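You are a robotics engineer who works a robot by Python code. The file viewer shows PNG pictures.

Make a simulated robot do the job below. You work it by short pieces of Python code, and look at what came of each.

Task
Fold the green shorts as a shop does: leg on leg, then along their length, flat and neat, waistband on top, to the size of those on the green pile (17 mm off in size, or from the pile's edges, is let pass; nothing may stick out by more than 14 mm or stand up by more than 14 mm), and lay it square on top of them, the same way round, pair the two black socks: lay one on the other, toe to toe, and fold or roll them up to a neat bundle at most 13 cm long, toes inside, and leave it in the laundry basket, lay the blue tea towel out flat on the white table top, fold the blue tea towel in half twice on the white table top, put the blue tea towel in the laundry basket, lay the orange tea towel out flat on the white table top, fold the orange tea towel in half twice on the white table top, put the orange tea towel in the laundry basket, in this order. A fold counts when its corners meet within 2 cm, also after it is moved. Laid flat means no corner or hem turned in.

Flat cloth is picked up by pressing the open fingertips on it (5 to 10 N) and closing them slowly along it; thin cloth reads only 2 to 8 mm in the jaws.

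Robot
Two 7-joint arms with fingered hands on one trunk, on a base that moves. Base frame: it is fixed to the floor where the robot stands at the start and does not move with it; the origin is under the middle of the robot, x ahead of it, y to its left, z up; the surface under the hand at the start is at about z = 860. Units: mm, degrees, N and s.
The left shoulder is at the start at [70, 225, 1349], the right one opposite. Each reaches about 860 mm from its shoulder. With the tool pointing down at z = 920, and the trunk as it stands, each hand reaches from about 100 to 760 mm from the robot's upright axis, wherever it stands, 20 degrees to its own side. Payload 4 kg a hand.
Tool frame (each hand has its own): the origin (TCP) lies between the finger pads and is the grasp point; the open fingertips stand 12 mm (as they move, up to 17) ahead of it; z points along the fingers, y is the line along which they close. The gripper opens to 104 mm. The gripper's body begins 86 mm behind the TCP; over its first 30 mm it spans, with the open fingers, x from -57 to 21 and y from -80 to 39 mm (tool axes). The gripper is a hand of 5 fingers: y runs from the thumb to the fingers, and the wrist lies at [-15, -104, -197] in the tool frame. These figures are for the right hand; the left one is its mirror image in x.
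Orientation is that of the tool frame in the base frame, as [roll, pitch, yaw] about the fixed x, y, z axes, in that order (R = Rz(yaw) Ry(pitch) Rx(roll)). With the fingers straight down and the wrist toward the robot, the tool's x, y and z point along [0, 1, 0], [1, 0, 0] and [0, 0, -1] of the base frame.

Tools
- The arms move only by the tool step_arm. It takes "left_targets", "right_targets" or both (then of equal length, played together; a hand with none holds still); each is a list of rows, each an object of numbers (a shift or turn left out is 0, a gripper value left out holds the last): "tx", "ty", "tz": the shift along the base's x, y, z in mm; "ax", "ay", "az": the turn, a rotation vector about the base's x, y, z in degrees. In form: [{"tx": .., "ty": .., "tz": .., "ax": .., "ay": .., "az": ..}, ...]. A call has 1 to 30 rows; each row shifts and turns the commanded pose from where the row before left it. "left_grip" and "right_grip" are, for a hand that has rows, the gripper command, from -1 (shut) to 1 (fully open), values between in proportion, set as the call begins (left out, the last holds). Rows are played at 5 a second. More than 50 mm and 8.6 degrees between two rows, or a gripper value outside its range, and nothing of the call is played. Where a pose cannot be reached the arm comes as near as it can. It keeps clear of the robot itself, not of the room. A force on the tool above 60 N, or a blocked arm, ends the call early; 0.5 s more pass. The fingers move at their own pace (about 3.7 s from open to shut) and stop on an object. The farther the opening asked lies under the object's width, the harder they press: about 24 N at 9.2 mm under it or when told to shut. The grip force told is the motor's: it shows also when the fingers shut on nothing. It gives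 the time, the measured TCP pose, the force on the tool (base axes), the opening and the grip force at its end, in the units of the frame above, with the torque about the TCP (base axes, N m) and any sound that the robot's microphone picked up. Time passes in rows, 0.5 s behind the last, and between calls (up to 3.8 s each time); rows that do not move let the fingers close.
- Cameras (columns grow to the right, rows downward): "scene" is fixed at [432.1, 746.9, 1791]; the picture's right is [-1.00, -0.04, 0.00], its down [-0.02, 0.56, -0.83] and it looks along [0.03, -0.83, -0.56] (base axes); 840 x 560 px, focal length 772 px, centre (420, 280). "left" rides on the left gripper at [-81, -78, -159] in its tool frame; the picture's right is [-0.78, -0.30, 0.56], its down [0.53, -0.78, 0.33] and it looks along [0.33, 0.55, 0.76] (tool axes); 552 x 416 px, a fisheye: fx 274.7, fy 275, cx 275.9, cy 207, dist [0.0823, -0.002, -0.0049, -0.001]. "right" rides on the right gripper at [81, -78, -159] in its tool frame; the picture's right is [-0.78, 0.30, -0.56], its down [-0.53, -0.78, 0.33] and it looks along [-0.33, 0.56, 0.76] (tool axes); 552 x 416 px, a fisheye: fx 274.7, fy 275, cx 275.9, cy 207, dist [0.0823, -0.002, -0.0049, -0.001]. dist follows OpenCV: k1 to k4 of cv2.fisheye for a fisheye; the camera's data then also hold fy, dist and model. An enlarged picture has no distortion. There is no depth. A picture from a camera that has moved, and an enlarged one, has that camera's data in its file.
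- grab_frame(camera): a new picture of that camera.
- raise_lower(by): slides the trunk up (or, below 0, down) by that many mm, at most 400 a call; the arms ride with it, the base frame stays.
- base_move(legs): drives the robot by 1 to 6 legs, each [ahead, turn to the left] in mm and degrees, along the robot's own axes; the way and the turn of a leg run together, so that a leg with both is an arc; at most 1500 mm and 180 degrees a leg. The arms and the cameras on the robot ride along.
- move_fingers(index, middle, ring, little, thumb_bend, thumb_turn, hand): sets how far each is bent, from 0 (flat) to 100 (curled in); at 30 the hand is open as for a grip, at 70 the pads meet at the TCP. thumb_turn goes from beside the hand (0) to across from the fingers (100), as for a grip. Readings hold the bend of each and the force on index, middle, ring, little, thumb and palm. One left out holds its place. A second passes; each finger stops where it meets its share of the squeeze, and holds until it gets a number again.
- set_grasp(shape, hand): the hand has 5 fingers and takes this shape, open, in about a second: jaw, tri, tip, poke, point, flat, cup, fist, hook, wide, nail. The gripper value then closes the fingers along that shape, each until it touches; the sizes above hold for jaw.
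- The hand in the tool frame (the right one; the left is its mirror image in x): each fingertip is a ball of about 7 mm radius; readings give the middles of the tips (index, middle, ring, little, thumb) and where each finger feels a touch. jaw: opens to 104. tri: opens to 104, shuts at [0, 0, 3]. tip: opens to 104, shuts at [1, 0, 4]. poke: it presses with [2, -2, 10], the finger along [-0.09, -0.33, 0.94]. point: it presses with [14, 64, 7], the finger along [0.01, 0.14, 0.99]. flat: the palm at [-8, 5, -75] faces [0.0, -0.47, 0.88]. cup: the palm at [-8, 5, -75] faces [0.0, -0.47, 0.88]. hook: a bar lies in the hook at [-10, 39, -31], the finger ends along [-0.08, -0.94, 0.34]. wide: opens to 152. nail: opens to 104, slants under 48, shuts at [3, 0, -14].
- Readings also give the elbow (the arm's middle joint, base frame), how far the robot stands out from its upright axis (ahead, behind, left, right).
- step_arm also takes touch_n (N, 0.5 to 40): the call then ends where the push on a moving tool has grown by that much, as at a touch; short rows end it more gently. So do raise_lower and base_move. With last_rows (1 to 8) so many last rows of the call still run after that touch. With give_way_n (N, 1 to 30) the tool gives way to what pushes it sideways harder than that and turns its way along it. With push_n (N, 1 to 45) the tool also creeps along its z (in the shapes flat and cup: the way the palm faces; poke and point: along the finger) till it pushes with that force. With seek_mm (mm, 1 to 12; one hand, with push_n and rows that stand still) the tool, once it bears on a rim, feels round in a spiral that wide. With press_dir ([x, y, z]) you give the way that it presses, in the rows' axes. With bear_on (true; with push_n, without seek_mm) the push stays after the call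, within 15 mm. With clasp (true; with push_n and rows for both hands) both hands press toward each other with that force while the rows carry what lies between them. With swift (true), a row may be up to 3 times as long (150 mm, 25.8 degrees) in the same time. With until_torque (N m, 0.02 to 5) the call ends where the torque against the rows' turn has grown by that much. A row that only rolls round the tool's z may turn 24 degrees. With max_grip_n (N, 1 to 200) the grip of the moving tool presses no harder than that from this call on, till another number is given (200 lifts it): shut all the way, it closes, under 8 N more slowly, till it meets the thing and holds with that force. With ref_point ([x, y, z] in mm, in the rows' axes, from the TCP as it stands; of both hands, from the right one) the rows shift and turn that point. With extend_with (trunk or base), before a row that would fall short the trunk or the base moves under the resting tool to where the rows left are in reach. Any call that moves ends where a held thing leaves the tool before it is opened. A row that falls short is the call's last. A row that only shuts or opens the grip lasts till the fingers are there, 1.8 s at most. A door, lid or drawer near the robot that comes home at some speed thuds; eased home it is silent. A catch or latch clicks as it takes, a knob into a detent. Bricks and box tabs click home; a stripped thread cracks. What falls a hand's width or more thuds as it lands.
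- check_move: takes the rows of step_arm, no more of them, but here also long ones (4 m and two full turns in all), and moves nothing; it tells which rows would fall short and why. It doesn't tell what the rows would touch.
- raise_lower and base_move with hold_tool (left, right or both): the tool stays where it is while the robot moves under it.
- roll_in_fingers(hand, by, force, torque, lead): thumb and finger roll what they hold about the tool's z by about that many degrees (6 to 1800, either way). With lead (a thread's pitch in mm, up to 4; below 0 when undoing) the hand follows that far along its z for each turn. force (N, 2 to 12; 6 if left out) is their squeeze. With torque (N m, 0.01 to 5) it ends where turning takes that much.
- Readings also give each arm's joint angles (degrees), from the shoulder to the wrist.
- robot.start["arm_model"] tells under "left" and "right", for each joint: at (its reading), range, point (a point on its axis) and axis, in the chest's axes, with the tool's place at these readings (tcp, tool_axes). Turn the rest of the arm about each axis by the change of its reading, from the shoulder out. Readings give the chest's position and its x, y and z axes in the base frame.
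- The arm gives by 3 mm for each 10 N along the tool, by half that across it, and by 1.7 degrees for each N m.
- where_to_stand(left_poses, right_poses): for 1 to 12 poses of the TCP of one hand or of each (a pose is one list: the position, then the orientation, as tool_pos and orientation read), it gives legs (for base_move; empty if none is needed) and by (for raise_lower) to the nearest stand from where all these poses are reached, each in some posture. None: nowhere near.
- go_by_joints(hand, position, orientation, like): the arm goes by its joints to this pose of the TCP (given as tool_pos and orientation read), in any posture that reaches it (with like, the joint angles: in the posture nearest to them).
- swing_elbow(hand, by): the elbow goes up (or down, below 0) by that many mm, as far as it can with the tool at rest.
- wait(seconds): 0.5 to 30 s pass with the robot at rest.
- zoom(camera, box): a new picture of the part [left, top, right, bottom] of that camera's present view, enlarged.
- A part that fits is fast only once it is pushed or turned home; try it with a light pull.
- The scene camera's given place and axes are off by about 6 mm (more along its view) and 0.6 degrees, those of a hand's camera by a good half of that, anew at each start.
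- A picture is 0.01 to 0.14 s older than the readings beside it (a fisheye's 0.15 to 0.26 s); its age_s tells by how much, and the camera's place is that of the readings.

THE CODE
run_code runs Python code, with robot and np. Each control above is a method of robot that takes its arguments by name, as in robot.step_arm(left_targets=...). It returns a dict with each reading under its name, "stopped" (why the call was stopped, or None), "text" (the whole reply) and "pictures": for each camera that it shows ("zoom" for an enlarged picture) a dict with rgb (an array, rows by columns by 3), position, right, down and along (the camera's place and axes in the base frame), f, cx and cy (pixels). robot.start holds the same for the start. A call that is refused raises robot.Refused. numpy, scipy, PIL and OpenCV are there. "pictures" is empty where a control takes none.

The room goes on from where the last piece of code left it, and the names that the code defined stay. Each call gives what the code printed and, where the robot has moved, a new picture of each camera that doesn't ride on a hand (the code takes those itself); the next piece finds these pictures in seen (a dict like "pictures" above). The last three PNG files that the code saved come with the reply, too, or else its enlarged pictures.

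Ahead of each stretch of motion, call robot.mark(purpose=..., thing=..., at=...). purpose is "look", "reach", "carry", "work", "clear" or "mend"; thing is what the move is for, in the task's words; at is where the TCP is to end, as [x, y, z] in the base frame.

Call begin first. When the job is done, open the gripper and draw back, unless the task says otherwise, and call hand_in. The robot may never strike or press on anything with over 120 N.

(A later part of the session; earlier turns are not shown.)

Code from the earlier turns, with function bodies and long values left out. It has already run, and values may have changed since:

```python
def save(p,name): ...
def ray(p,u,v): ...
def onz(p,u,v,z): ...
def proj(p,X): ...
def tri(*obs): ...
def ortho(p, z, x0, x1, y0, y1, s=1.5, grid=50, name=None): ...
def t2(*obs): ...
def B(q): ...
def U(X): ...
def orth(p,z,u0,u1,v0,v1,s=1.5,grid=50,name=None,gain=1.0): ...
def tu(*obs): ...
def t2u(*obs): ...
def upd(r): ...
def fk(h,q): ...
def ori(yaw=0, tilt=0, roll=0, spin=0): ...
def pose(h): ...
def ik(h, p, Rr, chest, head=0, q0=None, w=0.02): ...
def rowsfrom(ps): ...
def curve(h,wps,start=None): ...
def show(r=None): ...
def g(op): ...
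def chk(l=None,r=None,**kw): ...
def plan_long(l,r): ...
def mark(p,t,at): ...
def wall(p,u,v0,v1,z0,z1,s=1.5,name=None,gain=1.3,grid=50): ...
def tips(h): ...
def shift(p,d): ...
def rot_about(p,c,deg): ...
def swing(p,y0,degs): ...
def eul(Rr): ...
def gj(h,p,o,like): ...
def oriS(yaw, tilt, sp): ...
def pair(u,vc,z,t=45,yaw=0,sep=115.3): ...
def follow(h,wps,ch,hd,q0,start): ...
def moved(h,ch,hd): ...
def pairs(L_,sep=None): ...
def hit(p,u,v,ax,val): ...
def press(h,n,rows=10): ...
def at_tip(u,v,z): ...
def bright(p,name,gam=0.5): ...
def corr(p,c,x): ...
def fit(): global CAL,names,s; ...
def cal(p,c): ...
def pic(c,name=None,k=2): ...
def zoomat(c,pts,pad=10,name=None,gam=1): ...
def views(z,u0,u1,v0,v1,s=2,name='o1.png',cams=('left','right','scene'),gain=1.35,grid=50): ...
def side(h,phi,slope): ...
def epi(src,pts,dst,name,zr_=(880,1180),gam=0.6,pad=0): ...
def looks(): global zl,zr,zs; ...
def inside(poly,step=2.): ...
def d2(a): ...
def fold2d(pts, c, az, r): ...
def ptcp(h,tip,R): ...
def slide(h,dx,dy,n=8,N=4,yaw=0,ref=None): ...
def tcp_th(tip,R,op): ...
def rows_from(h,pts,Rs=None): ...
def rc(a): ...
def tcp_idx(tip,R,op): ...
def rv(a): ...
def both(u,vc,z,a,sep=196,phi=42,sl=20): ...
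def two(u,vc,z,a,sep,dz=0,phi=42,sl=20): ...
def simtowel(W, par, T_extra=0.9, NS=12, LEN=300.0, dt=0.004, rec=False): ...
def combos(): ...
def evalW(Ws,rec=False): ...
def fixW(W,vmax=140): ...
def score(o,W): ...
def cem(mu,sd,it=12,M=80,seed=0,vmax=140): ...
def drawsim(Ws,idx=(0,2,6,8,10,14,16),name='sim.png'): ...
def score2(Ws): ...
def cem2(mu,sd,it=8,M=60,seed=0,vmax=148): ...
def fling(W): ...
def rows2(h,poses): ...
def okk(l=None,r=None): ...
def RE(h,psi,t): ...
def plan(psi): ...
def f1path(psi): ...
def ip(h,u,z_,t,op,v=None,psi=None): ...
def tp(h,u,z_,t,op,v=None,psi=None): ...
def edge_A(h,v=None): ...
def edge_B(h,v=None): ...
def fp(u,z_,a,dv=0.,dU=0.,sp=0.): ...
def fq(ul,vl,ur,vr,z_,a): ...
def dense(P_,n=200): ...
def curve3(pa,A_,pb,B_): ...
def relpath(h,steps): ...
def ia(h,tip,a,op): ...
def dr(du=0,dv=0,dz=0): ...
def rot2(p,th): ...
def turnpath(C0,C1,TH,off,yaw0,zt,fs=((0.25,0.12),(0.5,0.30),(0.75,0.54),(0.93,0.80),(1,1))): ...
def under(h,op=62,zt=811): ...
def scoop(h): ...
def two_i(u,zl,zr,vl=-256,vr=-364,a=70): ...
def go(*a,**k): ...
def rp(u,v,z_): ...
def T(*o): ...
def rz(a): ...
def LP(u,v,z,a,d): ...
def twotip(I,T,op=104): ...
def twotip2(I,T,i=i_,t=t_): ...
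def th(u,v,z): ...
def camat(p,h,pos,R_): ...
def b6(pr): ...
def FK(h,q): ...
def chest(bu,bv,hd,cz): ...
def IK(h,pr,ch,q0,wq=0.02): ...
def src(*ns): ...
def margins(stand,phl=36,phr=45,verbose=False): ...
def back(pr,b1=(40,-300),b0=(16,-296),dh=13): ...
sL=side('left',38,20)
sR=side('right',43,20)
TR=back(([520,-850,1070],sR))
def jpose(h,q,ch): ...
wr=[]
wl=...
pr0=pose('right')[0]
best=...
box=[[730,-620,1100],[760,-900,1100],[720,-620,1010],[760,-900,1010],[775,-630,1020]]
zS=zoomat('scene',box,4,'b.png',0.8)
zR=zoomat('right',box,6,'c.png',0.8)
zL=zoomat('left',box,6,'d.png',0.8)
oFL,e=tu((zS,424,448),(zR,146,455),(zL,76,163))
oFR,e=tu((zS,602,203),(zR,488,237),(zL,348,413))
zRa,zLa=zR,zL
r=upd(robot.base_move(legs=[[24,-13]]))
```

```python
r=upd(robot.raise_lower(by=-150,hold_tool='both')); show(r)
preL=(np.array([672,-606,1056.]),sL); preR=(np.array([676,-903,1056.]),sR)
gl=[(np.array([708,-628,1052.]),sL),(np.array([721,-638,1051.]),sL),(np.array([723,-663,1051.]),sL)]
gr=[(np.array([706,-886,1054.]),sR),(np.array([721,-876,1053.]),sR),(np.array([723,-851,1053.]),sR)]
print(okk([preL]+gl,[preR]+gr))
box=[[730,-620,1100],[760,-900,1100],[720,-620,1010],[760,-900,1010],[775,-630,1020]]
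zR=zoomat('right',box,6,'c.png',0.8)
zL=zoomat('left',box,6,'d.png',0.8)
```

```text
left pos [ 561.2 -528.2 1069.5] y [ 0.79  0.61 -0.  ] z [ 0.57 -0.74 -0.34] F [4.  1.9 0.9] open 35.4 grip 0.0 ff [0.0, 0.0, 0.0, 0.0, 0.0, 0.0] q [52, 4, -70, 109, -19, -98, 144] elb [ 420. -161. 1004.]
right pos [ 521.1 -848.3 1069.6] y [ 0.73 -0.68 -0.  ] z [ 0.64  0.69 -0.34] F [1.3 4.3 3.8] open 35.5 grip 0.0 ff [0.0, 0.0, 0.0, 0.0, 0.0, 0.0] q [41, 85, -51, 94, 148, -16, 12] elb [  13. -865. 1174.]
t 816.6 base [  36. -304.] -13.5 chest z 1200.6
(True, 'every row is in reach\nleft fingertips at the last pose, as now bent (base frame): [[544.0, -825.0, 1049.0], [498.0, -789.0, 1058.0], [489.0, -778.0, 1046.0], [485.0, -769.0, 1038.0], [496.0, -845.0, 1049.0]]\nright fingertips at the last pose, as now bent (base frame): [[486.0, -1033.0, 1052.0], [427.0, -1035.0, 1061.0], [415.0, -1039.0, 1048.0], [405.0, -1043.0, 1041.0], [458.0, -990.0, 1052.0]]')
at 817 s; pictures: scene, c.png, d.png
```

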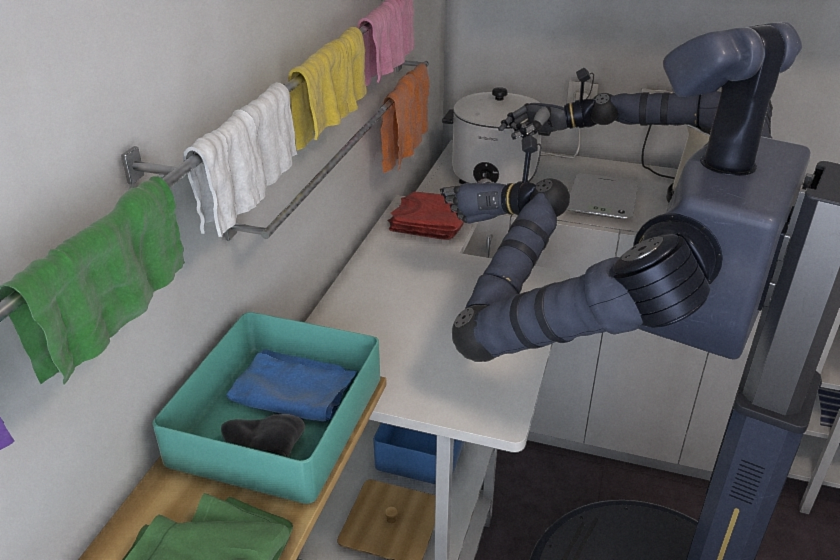

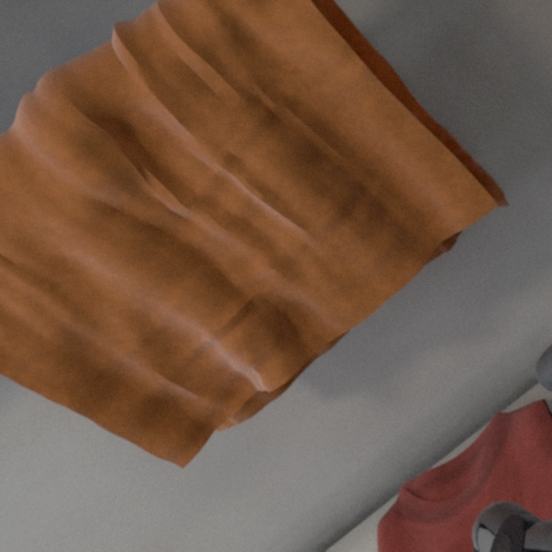

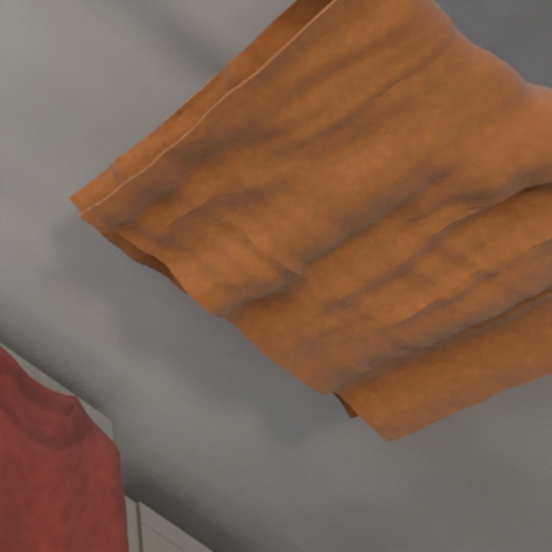

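```python
print('FL',tu((zR,184,467),(zL,80,216)),tu((zR,184,467),(zL,80,216),(zRa,146,455),(zLa,76,163)))
print('FR',tu((zR,498,204),(zL,390,440)),tu((zR,498,204),(zL,390,440),(zRa,488,237),(zLa,348,413)))
print('B?',tu((zR,447,251),(zL,352,417)),tu((zR,447,251),(zRa,416,280)))
mark('reach','orange tea towel',[723,-663,1051])
r=go([preL],[preR],v=30,w=7,hold=1)
zL2=zoomat('left',[[725,-600,1090],[725,-700,1090],[725,-600,1005],[765,-700,1005],[680,-620,1050]],5,'c.png',0.8)
zR2=zoomat('right',[[725,-810,1090],[725,-915,1090],[765,-810,1005],[725,-915,1005],[680,-890,1050]],5,'d.png',0.8)
zS2=zoomat('scene',[[730,-600,1100],[760,-900,1100],[660,-600,1010],[660,-920,1010],[775,-630,1020]],4,'b.png',0.8)
```

```text
FL (array([ 725. , -642.9, 1032.5]), [1.5, 1.5]) (array([ 724.6, -642.6, 1033. ]), [1.8, 1.3, 1.3, 1.5])
FR (array([ 726.4, -875.2, 1034.4]), [1.5, 1.5]) (array([ 725.2, -873.8, 1035.1]), [2.2, 1.4, 2.0, 0.8])
B? (array([ 718.4, -838.3, 1036. ]), [1.6, 1.6]) (array([ 746.5, -834.5, 1021.3]), [0.6, 0.6])
left pos [ 671.6 -606.3 1055.6] y [ 0.79  0.61 -0.  ] z [ 0.58 -0.74 -0.34] F [ 3.9  1.8 -0.1] open 35.4 grip 0.2 ff [0.1, 0.0, 0.1, 0.0, 0.0, 0.1] q [65, -4, -73, 76, -10, -78, 153] elb [ 441. -214. 1064.]
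right pos [ 676.  -902.4 1056.4] y [ 0.73 -0.68 -0.  ] z [ 0.64  0.69 -0.34] F [0.6 3.7 3.2] open 35.5 grip 0.0 ff [0.1, 0.1, 0.1, 0.0, 0.0, 0.0] q [65, 50, -53, 44, 129, -37, 11] elb [ 196. -824. 1116.]
t 818.5 base [  36. -304.] -13.5 chest z 1198.4
at 818 s; pictures: scene, c.png, d.png, b.png
```

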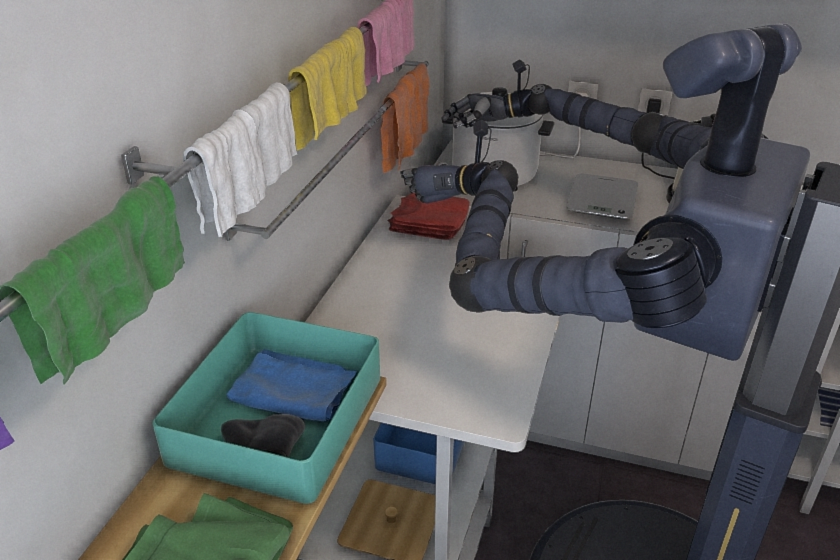

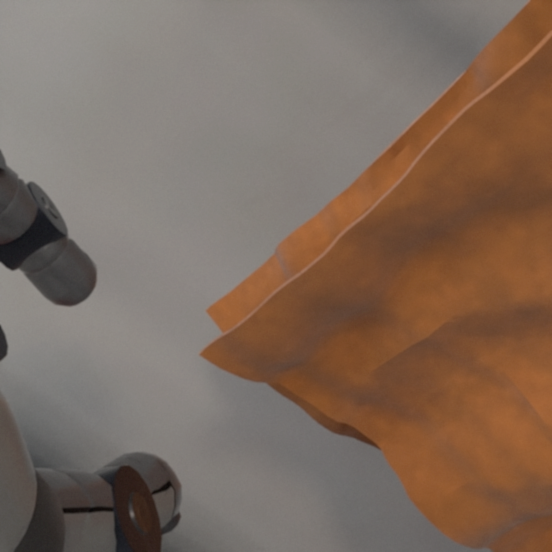

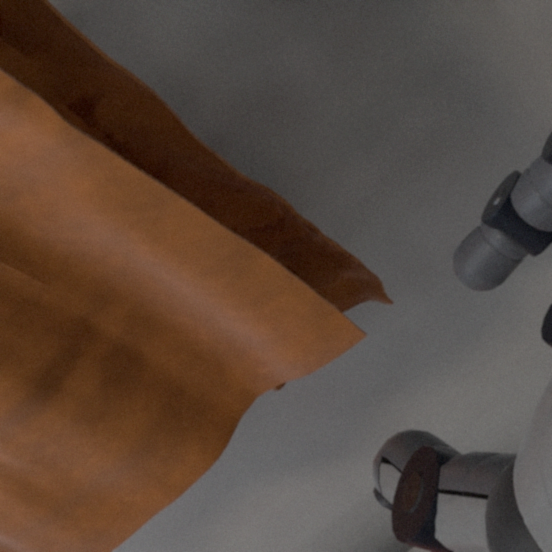

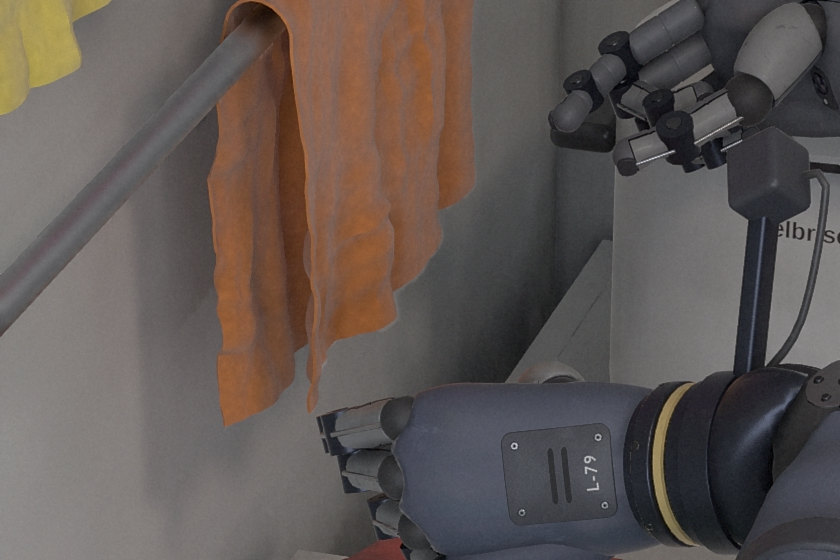

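```python
cFL,e=tu((zL2,201,355),(zL,80,216),(zLa,76,163),(zS2,313,413)); print('FL',cFL,e,tu((zL2,201,355),(zLa,76,163)))
cFR,e=tu((zR2,366,336),(zR,498,204),(zRa,488,237)); print('FR',cFR,e)
print('BR',tu((zR2,392,303),(zR,508,205)))
gl=[(cFL+[-17,14,19],sL),(cFL+[-3,4,18],sL),(cFL+[-1,-21,17],sL)]
gr=[(cFR+[-19,-12,19],sR),(cFR+[-4,-3,18],sR),(cFR+[-2,21,17],sR)]
ok,t=okk(gl,gr); print(ok,gl[-1][0],gr[-1][0])
if ok and abs(cFR[0]-727)<8 and abs(cFL[0]-725)<6:
    r=go(gl,gr,v=11,hold=1); print(tips('left')[[0,4]],tips('right')[[0,4]])
    zl=cal(robot.zoom(camera='left',box=[220,180,360,320])['pictures']['zoom'],'left'); bright(zl,'c.png',0.8)
    zr=cal(robot.zoom(camera='right',box=[192,180,332,320])['pictures']['zoom'],'right'); bright(zr,'d.png',0.8)
    zS2=zoomat('scene',[[730,-600,1100],[760,-900,1100],[660,-600,1010],[660,-920,1010],[775,-630,1020]],4,'b.png',0.8)
```

```text
FL [ 725.8 -643.  1034. ] [0.4, 0.2, 0.0, 0.6] (array([ 725. , -642.4, 1034.4]), [0.1, 0.1])
FR [ 730.9 -874.1 1030.9] [0.6, 1.0, 0.6]
BR (array([ 757.1, -878.3, 1013.7]), [0.1, 0.1])
True [ 724.8 -664.  1051. ] [ 728.9 -853.1 1047.9]
left pos [ 725.1 -663.1 1050.7] y [ 0.78  0.62 -0.  ] z [ 0.58 -0.74 -0.34] F [2.5 2.3 0.6] open 35.4 grip 0.2 ff [0.1, 0.1, 0.0, 0.1, 0.0, 0.1] q [75, -17, -82, 45, -2, -62, 161] elb [ 425. -285. 1120.]
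right pos [ 728.9 -854.3 1047.2] y [ 0.73 -0.68 -0.  ] z [ 0.64  0.69 -0.34] F [2.2 2.9 3.7] open 35.5 grip 0.0 ff [0.0, 0.1, 0.0, 0.0, 0.0, 0.0] q [68, 42, -56, 40, 125, -32, 13] elb [ 238. -798. 1113.]
t 821.1 base [  36. -304.] -13.5 chest z 1198.5
[[ 747.  -650.3 1048.6]
 [ 705.3 -681.7 1049.7]] [[ 749.4 -868.6 1045.8]
 [ 711.7 -834.1 1045.7]]
at 821 s; pictures: scene, c.png, d.png, b.png
```

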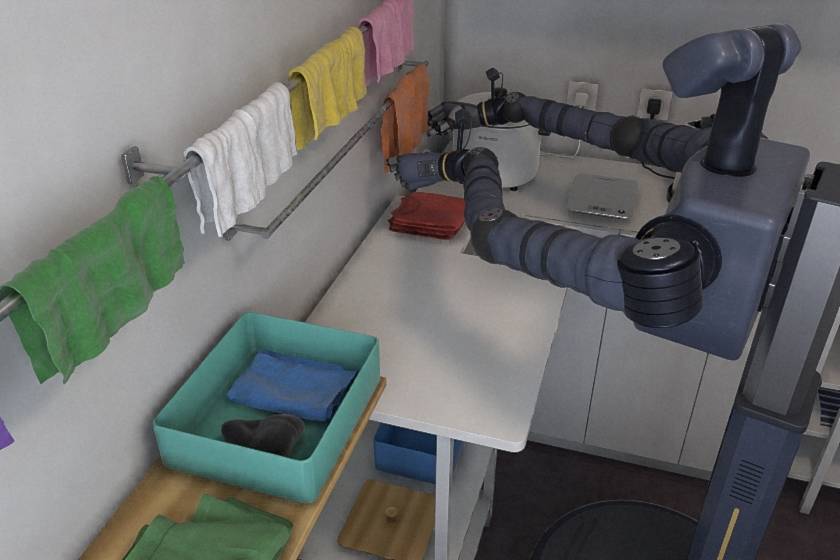

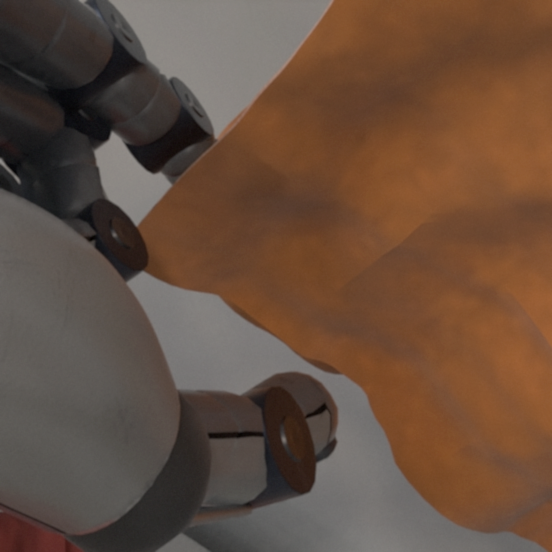

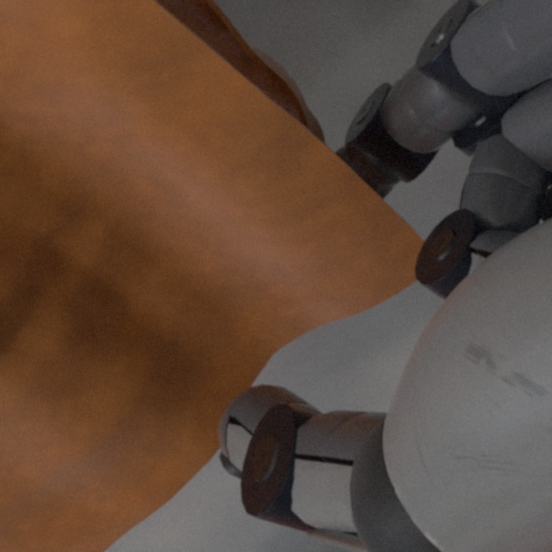

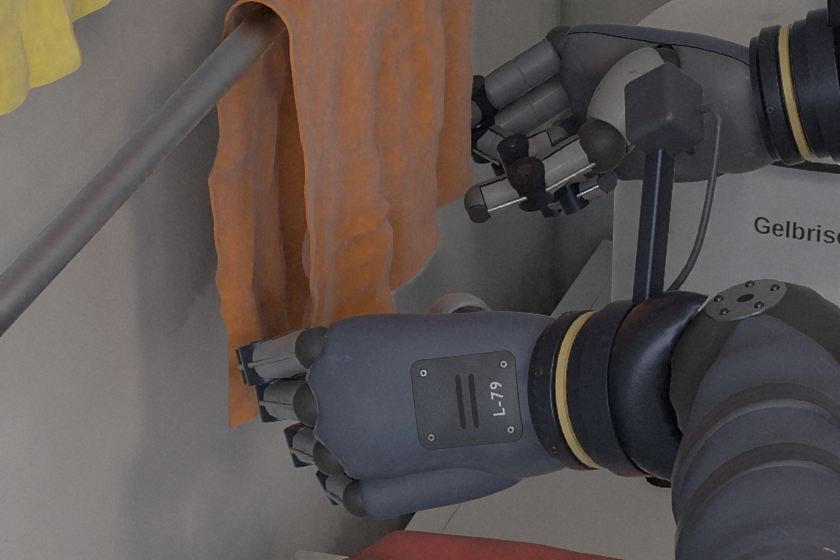

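```python
go([gl[-1]],[gr[-1]],lg=-1,rg=-1,n=1,hold=6,max_grip_n=15,quiet=True)
def two2(u,vc,z,a,sep,phl=38,phr=43,yaw=0):
    d=rot2([0,sep/2],yaw)
    return (np.array([u+d[0],vc+d[1],z]),rz(yaw)@rv(a)@side('left',phl,20)),(np.array([u-d[0],vc-d[1],z]),rz(yaw)@rv(a)@side('right',phr,20))
mark('carry','orange tea towel',[346,-240,888])
s=[two2(680,-757,1062,10,192)]
r=go([x[0] for x in s],[x[1] for x in s],v=12,hold=1,max_grip_n=15)
zl=cal(robot.zoom(camera='left',box=[220,150,400,320])['pictures']['zoom'],'left'); bright(zl,'c.png',0.8)
zr=cal(robot.zoom(camera='right',box=[152,150,332,320])['pictures']['zoom'],'right'); bright(zr,'d.png',0.8)
zS2=zoomat('scene',[[760,-600,1200],[760,-900,1200],[640,-600,1010],[640,-920,1010],[775,-630,1000]],4,'b.png',0.8)
```

```text
left pos [ 679.9 -660.7 1062.5] y [ 0.78  0.61 -0.14] z [ 0.51 -0.74 -0.44] F [4.3 0.9 1.5] open 0.0 grip 15.4 ff [0.0, 0.0, 0.0, 0.0, 0.0, 0.0] q [78, -13, -81, 58, 12, -73, 158] elb [ 439. -269. 1135.]
right pos [ 680.8 -853.4 1062.2] y [ 0.72 -0.68 -0.12] z [ 0.57  0.69 -0.45] F [1.1 4.6 3.3] open 0.0 grip 15.1 ff [0.0, 0.0, 0.0, 0.0, 0.0, 0.0] q [74, 54, -69, 57, 114, -34, 38] elb [ 188. -835. 1148.]
t 825.2 base [  36. -304.] -13.5 chest z 1198.8
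at 826 s; pictures: scene, c.png, d.png, b.png
```

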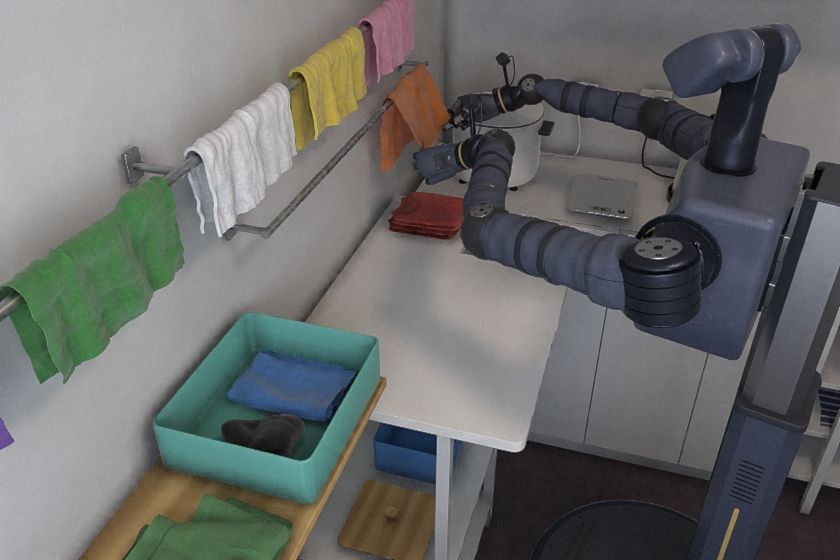

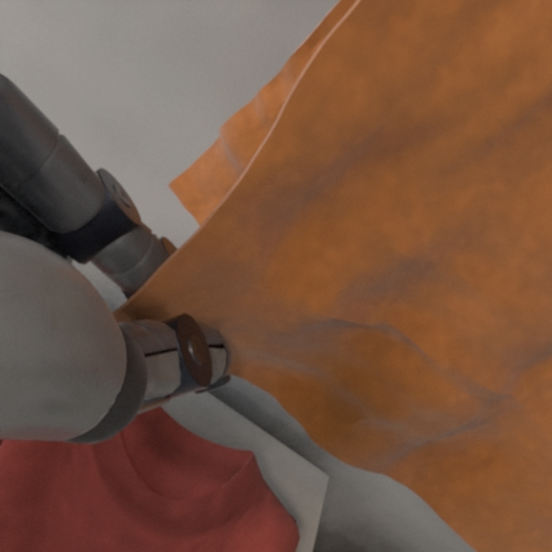

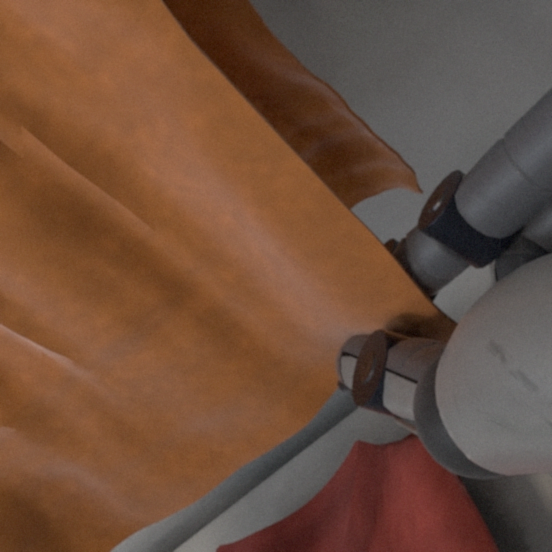

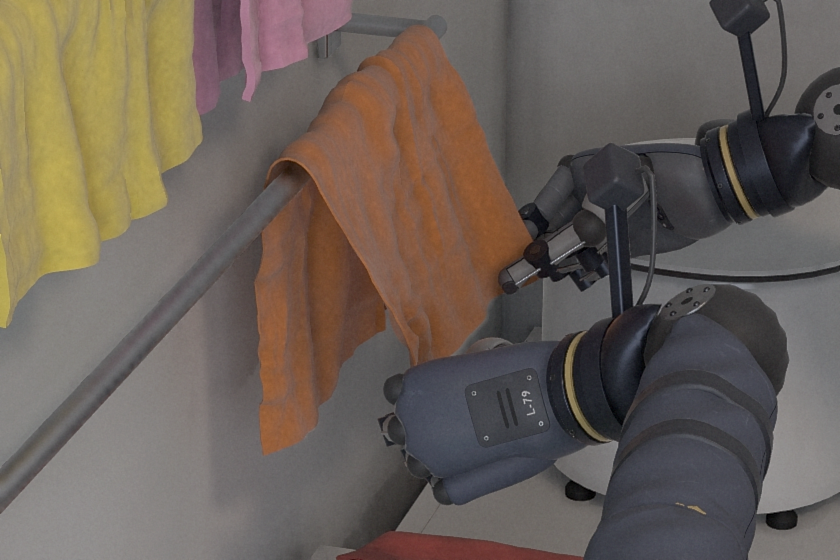

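```python
s=[two2(632,-750,1080,22,194)]
ok,t=okk([s[0][0]],[s[0][1]]); print(ok)
if ok:
    r=go([s[0][0]],[s[0][1]],v=20,w=5,quiet=True,max_grip_n=15)
    r=upd(robot.raise_lower(by=150)); show(r)
    s=[two2(565,-735,1240,34,195,40,42,-3),two2(490,-690,1255,42,196,42,42,-10)]
    ok,t=okk([x[0] for x in s],[x[1] for x in s]); print(ok,t[:500] if not ok else '')
    if ok:
        r=go([x[0] for x in s],[x[1] for x in s],v=22,w=5,max_grip_n=15)
    pL=pic('left','l.png'); pR=pic('right','r.png')
```

```text
True
left pos [ 632.5 -653.1 1228.7] y [ 0.73  0.62 -0.29] z [ 0.41 -0.74 -0.53] F [1.4 2.3 1. ] open 0.0 grip 15.0 ff [0.0, 0.0, 0.0, 0.0, 0.0, 0.0] q [85, -11, -82, 66, 31, -82, 160] elb [ 450. -258. 1323.]
right pos [ 632.4 -846.3 1229.3] y [ 0.68 -0.68 -0.28] z [ 0.47  0.69 -0.56] F [1.5 3.4 2.6] open 0.0 grip 14.9 ff [0.1, 0.0, 0.0, 0.0, 0.0, 0.0] q [84, 61, -79, 68, 105, -45, 56] elb [ 157. -852. 1334.]
t 831.6 base [  36. -304.] -13.5 chest z 1348.0
True 
left pos [ 507.1 -592.9 1256.2] y [ 0.66  0.56 -0.5 ] z [ 0.11 -0.73 -0.68] F [ 2.3 -0.4  0.4] open 0.0 grip 15.6 ff [0.0, 0.1, 0.0, 0.0, 0.1, 0.1] q [95, -1, -80, 91, 63, -92, 166] elb [ 474. -204. 1381.]
right pos [ 472.3 -786.  1256. ] y [ 0.43 -0.76 -0.49] z [ 0.36  0.64 -0.68] F [1.8 1.6 1.9] open 0.0 grip 14.8 ff [0.1, 0.1, 0.0, 0.0, 0.0, 0.0] q [96, 81, -82, 104, 92, -70, 92] elb [  44. -869. 1359.]
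t 834.2 base [  36. -304.] -13.5 chest z 1348.0
at 835 s; pictures: scene, l.png, r.png
```

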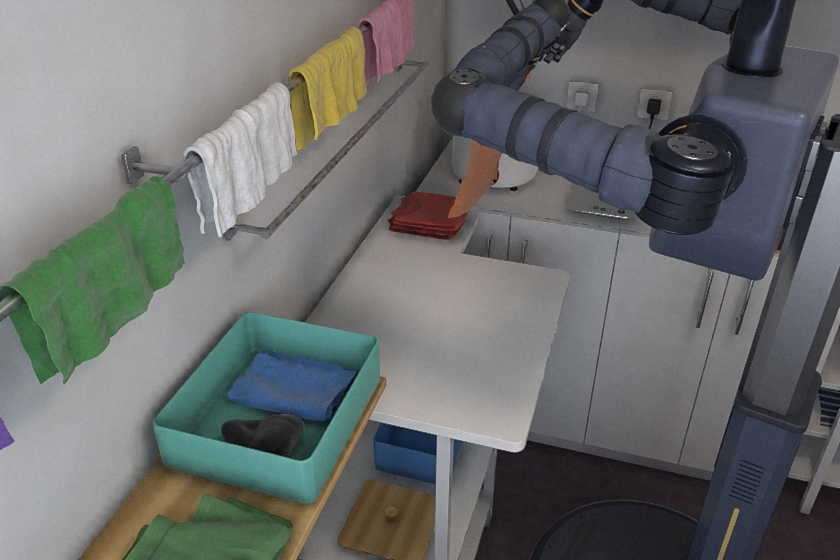

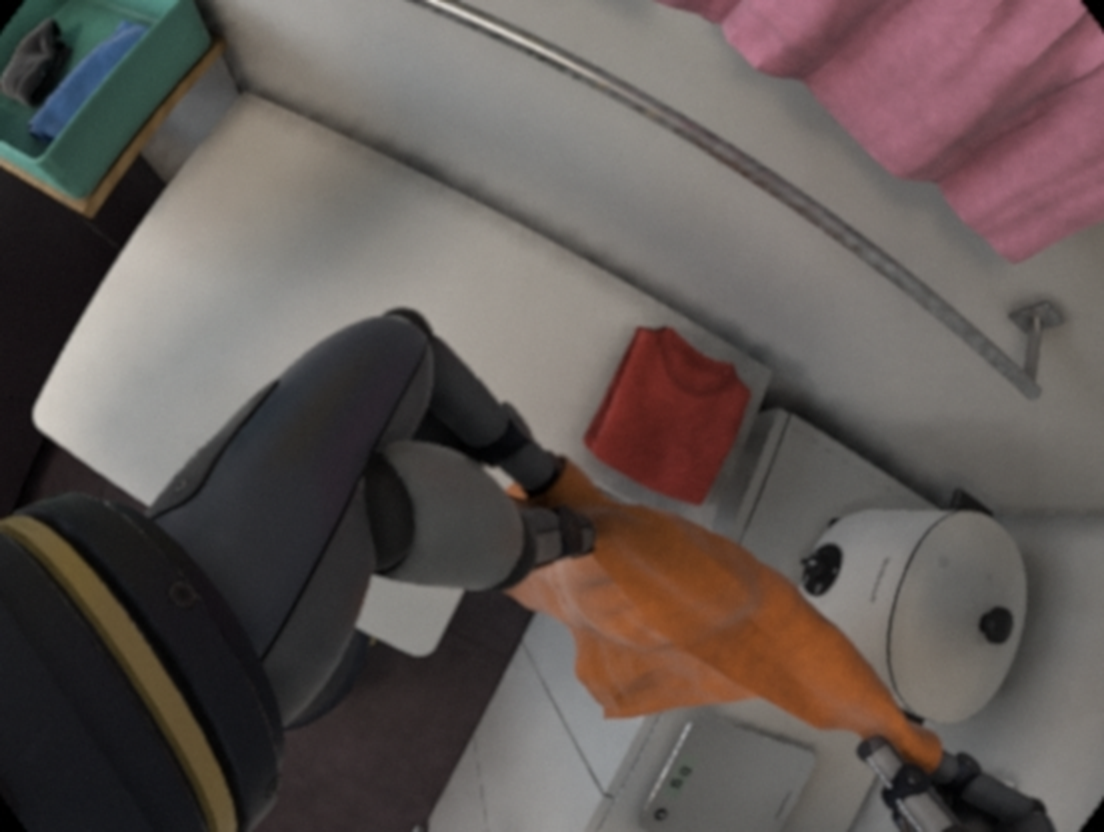

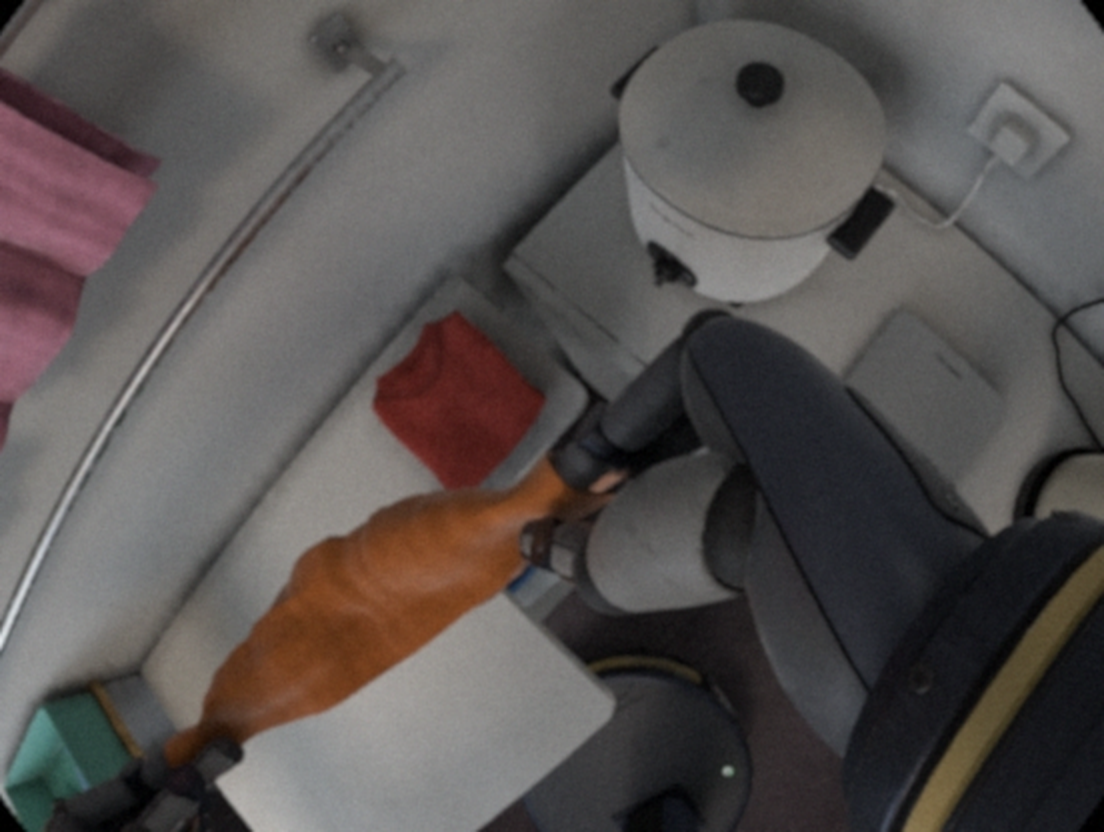

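```python
r=upd(robot.base_move(legs=[[-22,12.8]])); show(r)
s=[two2(530,-450,1240,45,196,42,42,0),two2(520,-338,1215,45,196,42,42,0)]
Wf=[(520,1215),(448,1194),(572,1172),(657,1227),(516,1211),(523,1066),(435,986),(375,920)]
ok,t=okk([x[0] for x in s],[x[1] for x in s]); print(ok,t[:500] if not ok else '')
if ok:
    r=go([x[0] for x in s],[x[1] for x in s],v=26,w=5,max_grip_n=15)
pL=pic('left','l.png'); pR=pic('right','r.png')
zS=zoomat('scene',[[600,-200,1250],[450,-480,1250],[600,-200,860],[420,-480,860],[420,-200,860]],4,'b.png',0.8)
```

```text
left pos [ 537.5 -479.7 1256.5] y [ 0.52  0.7  -0.5 ] z [ 0.27 -0.69 -0.68] F [1.2 1.3 0.4] open 0.0 grip 15.0 ff [0.0, 0.0, 0.1, 0.0, 0.1, 0.0] q [95, -1, -80, 91, 63, -93, 166] elb [ 419. -107. 1381.]
right pos [ 546.2 -674.9 1256.5] y [ 0.59 -0.64 -0.5 ] z [ 0.2   0.71 -0.68] F [1.1 3.2 1.7] open 0.0 grip 15.0 ff [0.0, 0.0, 0.0, 0.0, 0.0, 0.0] q [96, 81, -82, 104, 93, -71, 92] elb [ 148. -850. 1359.]
t 840.5 base [  17. -299.] -1.1 chest z 1348.1
True 
left pos [ 519.8 -240.2 1214.9] y [ 0.53  0.67 -0.53] z [ 0.2  -0.7  -0.69] F [1.3 1.6 0. ] open 0.0 grip 14.7 ff [0.0, 0.0, 0.1, 0.0, 0.1, 0.0] q [87, 43, -76, 124, 68, -87, 152] elb [ 349.  130. 1339.]
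right pos [ 520.5 -436.4 1214.7] y [ 0.53 -0.67 -0.52] z [ 0.2   0.7  -0.69] F [1.2 3.  1.9] open 0.0 grip 14.9 ff [0.0, 0.1, 0.0, 0.0, 0.1, 0.0] q [95, 55, -86, 124, 73, -76, 143] elb [ 283. -788. 1368.]
t 844.2 base [  17. -299.] -1.1 chest z 1348.3
at 844 s; pictures: scene, l.png, r.png, b.png
```

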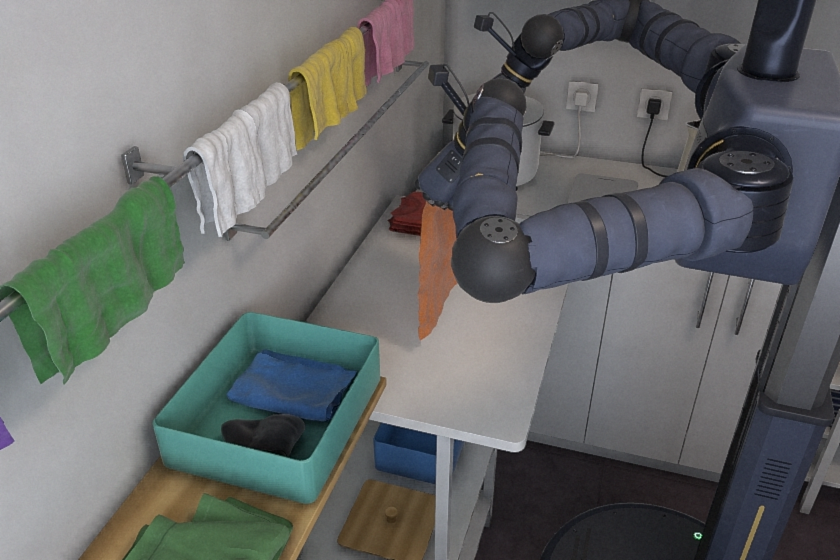

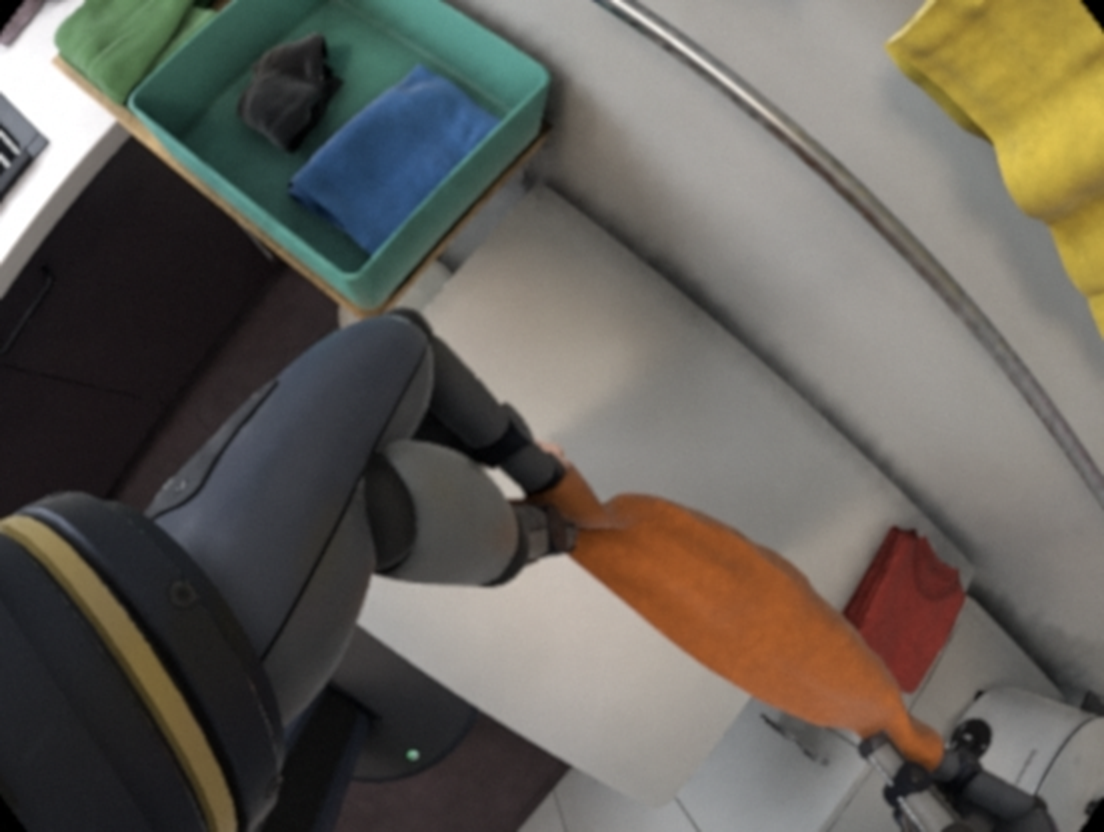

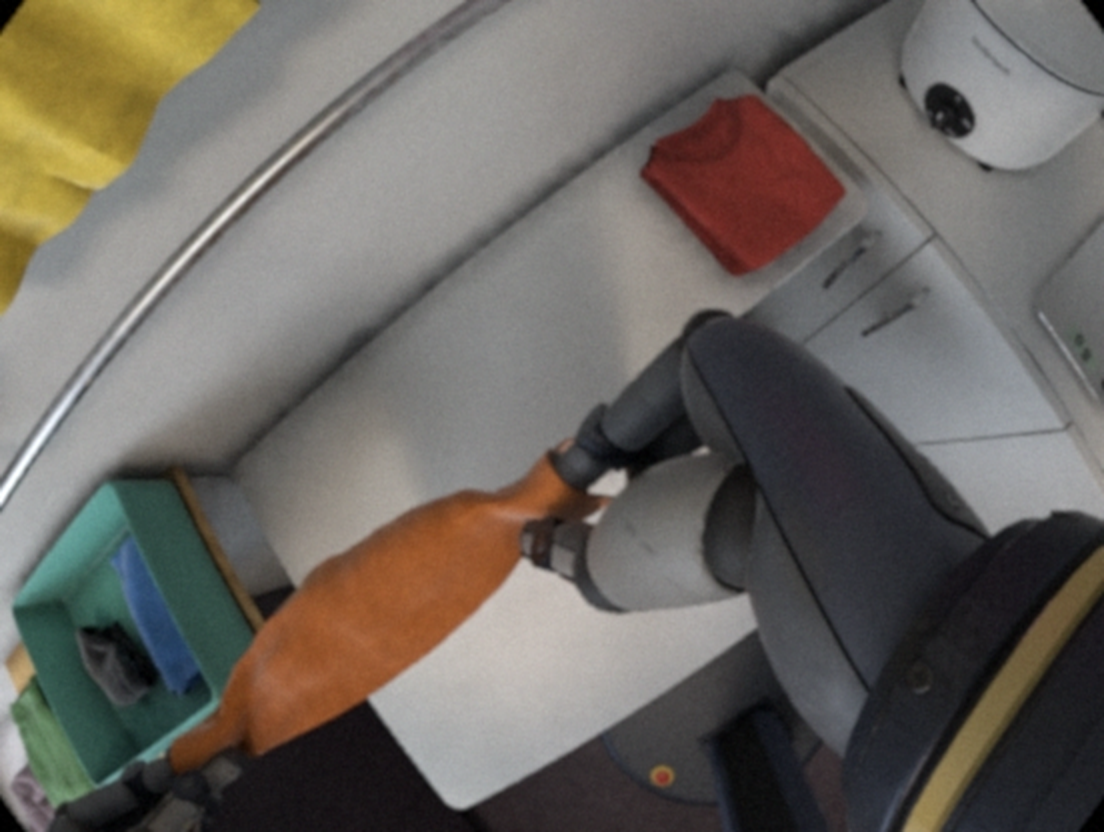

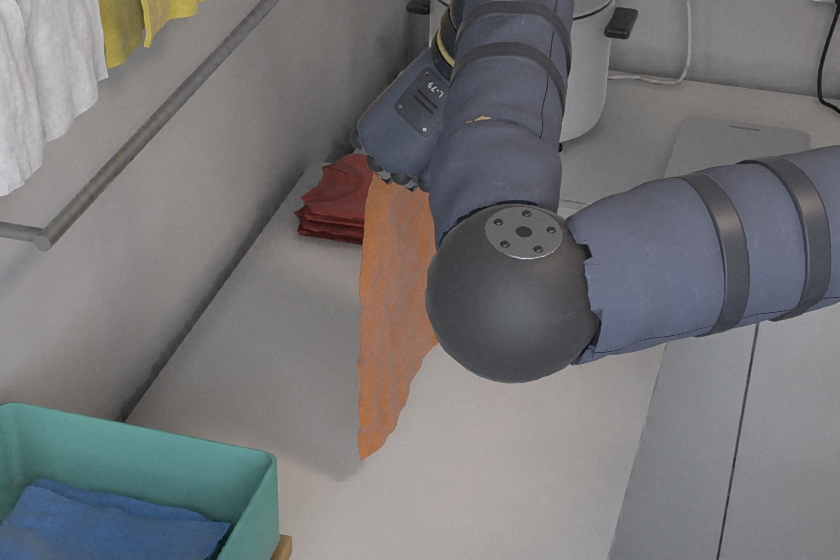

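```python
print('bottom-left',[hit(zS,362,460,1,v) for v in (-210,-225)])
rows=fling(Wf)
res=robot.check_move(left_targets=rows,right_targets=rows); print(res['text'][:300])
if 'every row' in res['text']:
    mark('carry','orange tea towel',(375,-338,920))
    r=robot.step_arm(left_targets=rows,right_targets=rows,swift=True); upd(r); print(r['stopped']); show()
    views(864,290,760,-500,-180,s=2,name='o1.png')
    pL=pic('left','l.png'); pR=pic('right','r.png')
```

```text
bottom-left [array([ 540., -210.,  925.]), array([ 544., -225.,  913.])]
every row is in reach
left fingertips at the last pose, as now bent (base frame): [[300.0, -335.0, 917.0], [288.0, -286.0, 957.0], [275.0, -275.0, 954.0], [265.0, -267.0, 952.0], [288.0, -334.0, 917.0]]
right fingertips at the last pose, as now bent (base frame): [[250.0, -522.0, 916.0], [214.0, -55
None
left pos [ 370.4 -240.6  922.8] y [ 0.53  0.67 -0.53] z [ 0.2  -0.7  -0.69] F [2.3 2.2 0.4] open 0.0 grip 14.7 ff [0.0, 0.1, 0.1, 0.1, 0.0, 0.0] q [45, 44, -100, 129, 8, -75, 172] elb [ 271.  135. 1168.]
right pos [ 370.8 -437.4  922.6] y [ 0.53 -0.67 -0.52] z [ 0.2   0.7  -0.69] F [-0.1  3.2  2.4] open 0.0 grip 14.6 ff [0.0, 0.0, 0.0, 0.0, 0.0, 0.1] q [52, 57, -108, 131, 7, -62, 172] elb [ 230. -795. 1223.]
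t 847.4 base [  17. -299.] -1.1 chest z 1348.1
at 847 s; pictures: scene, o1.png, l.png, r.png
```

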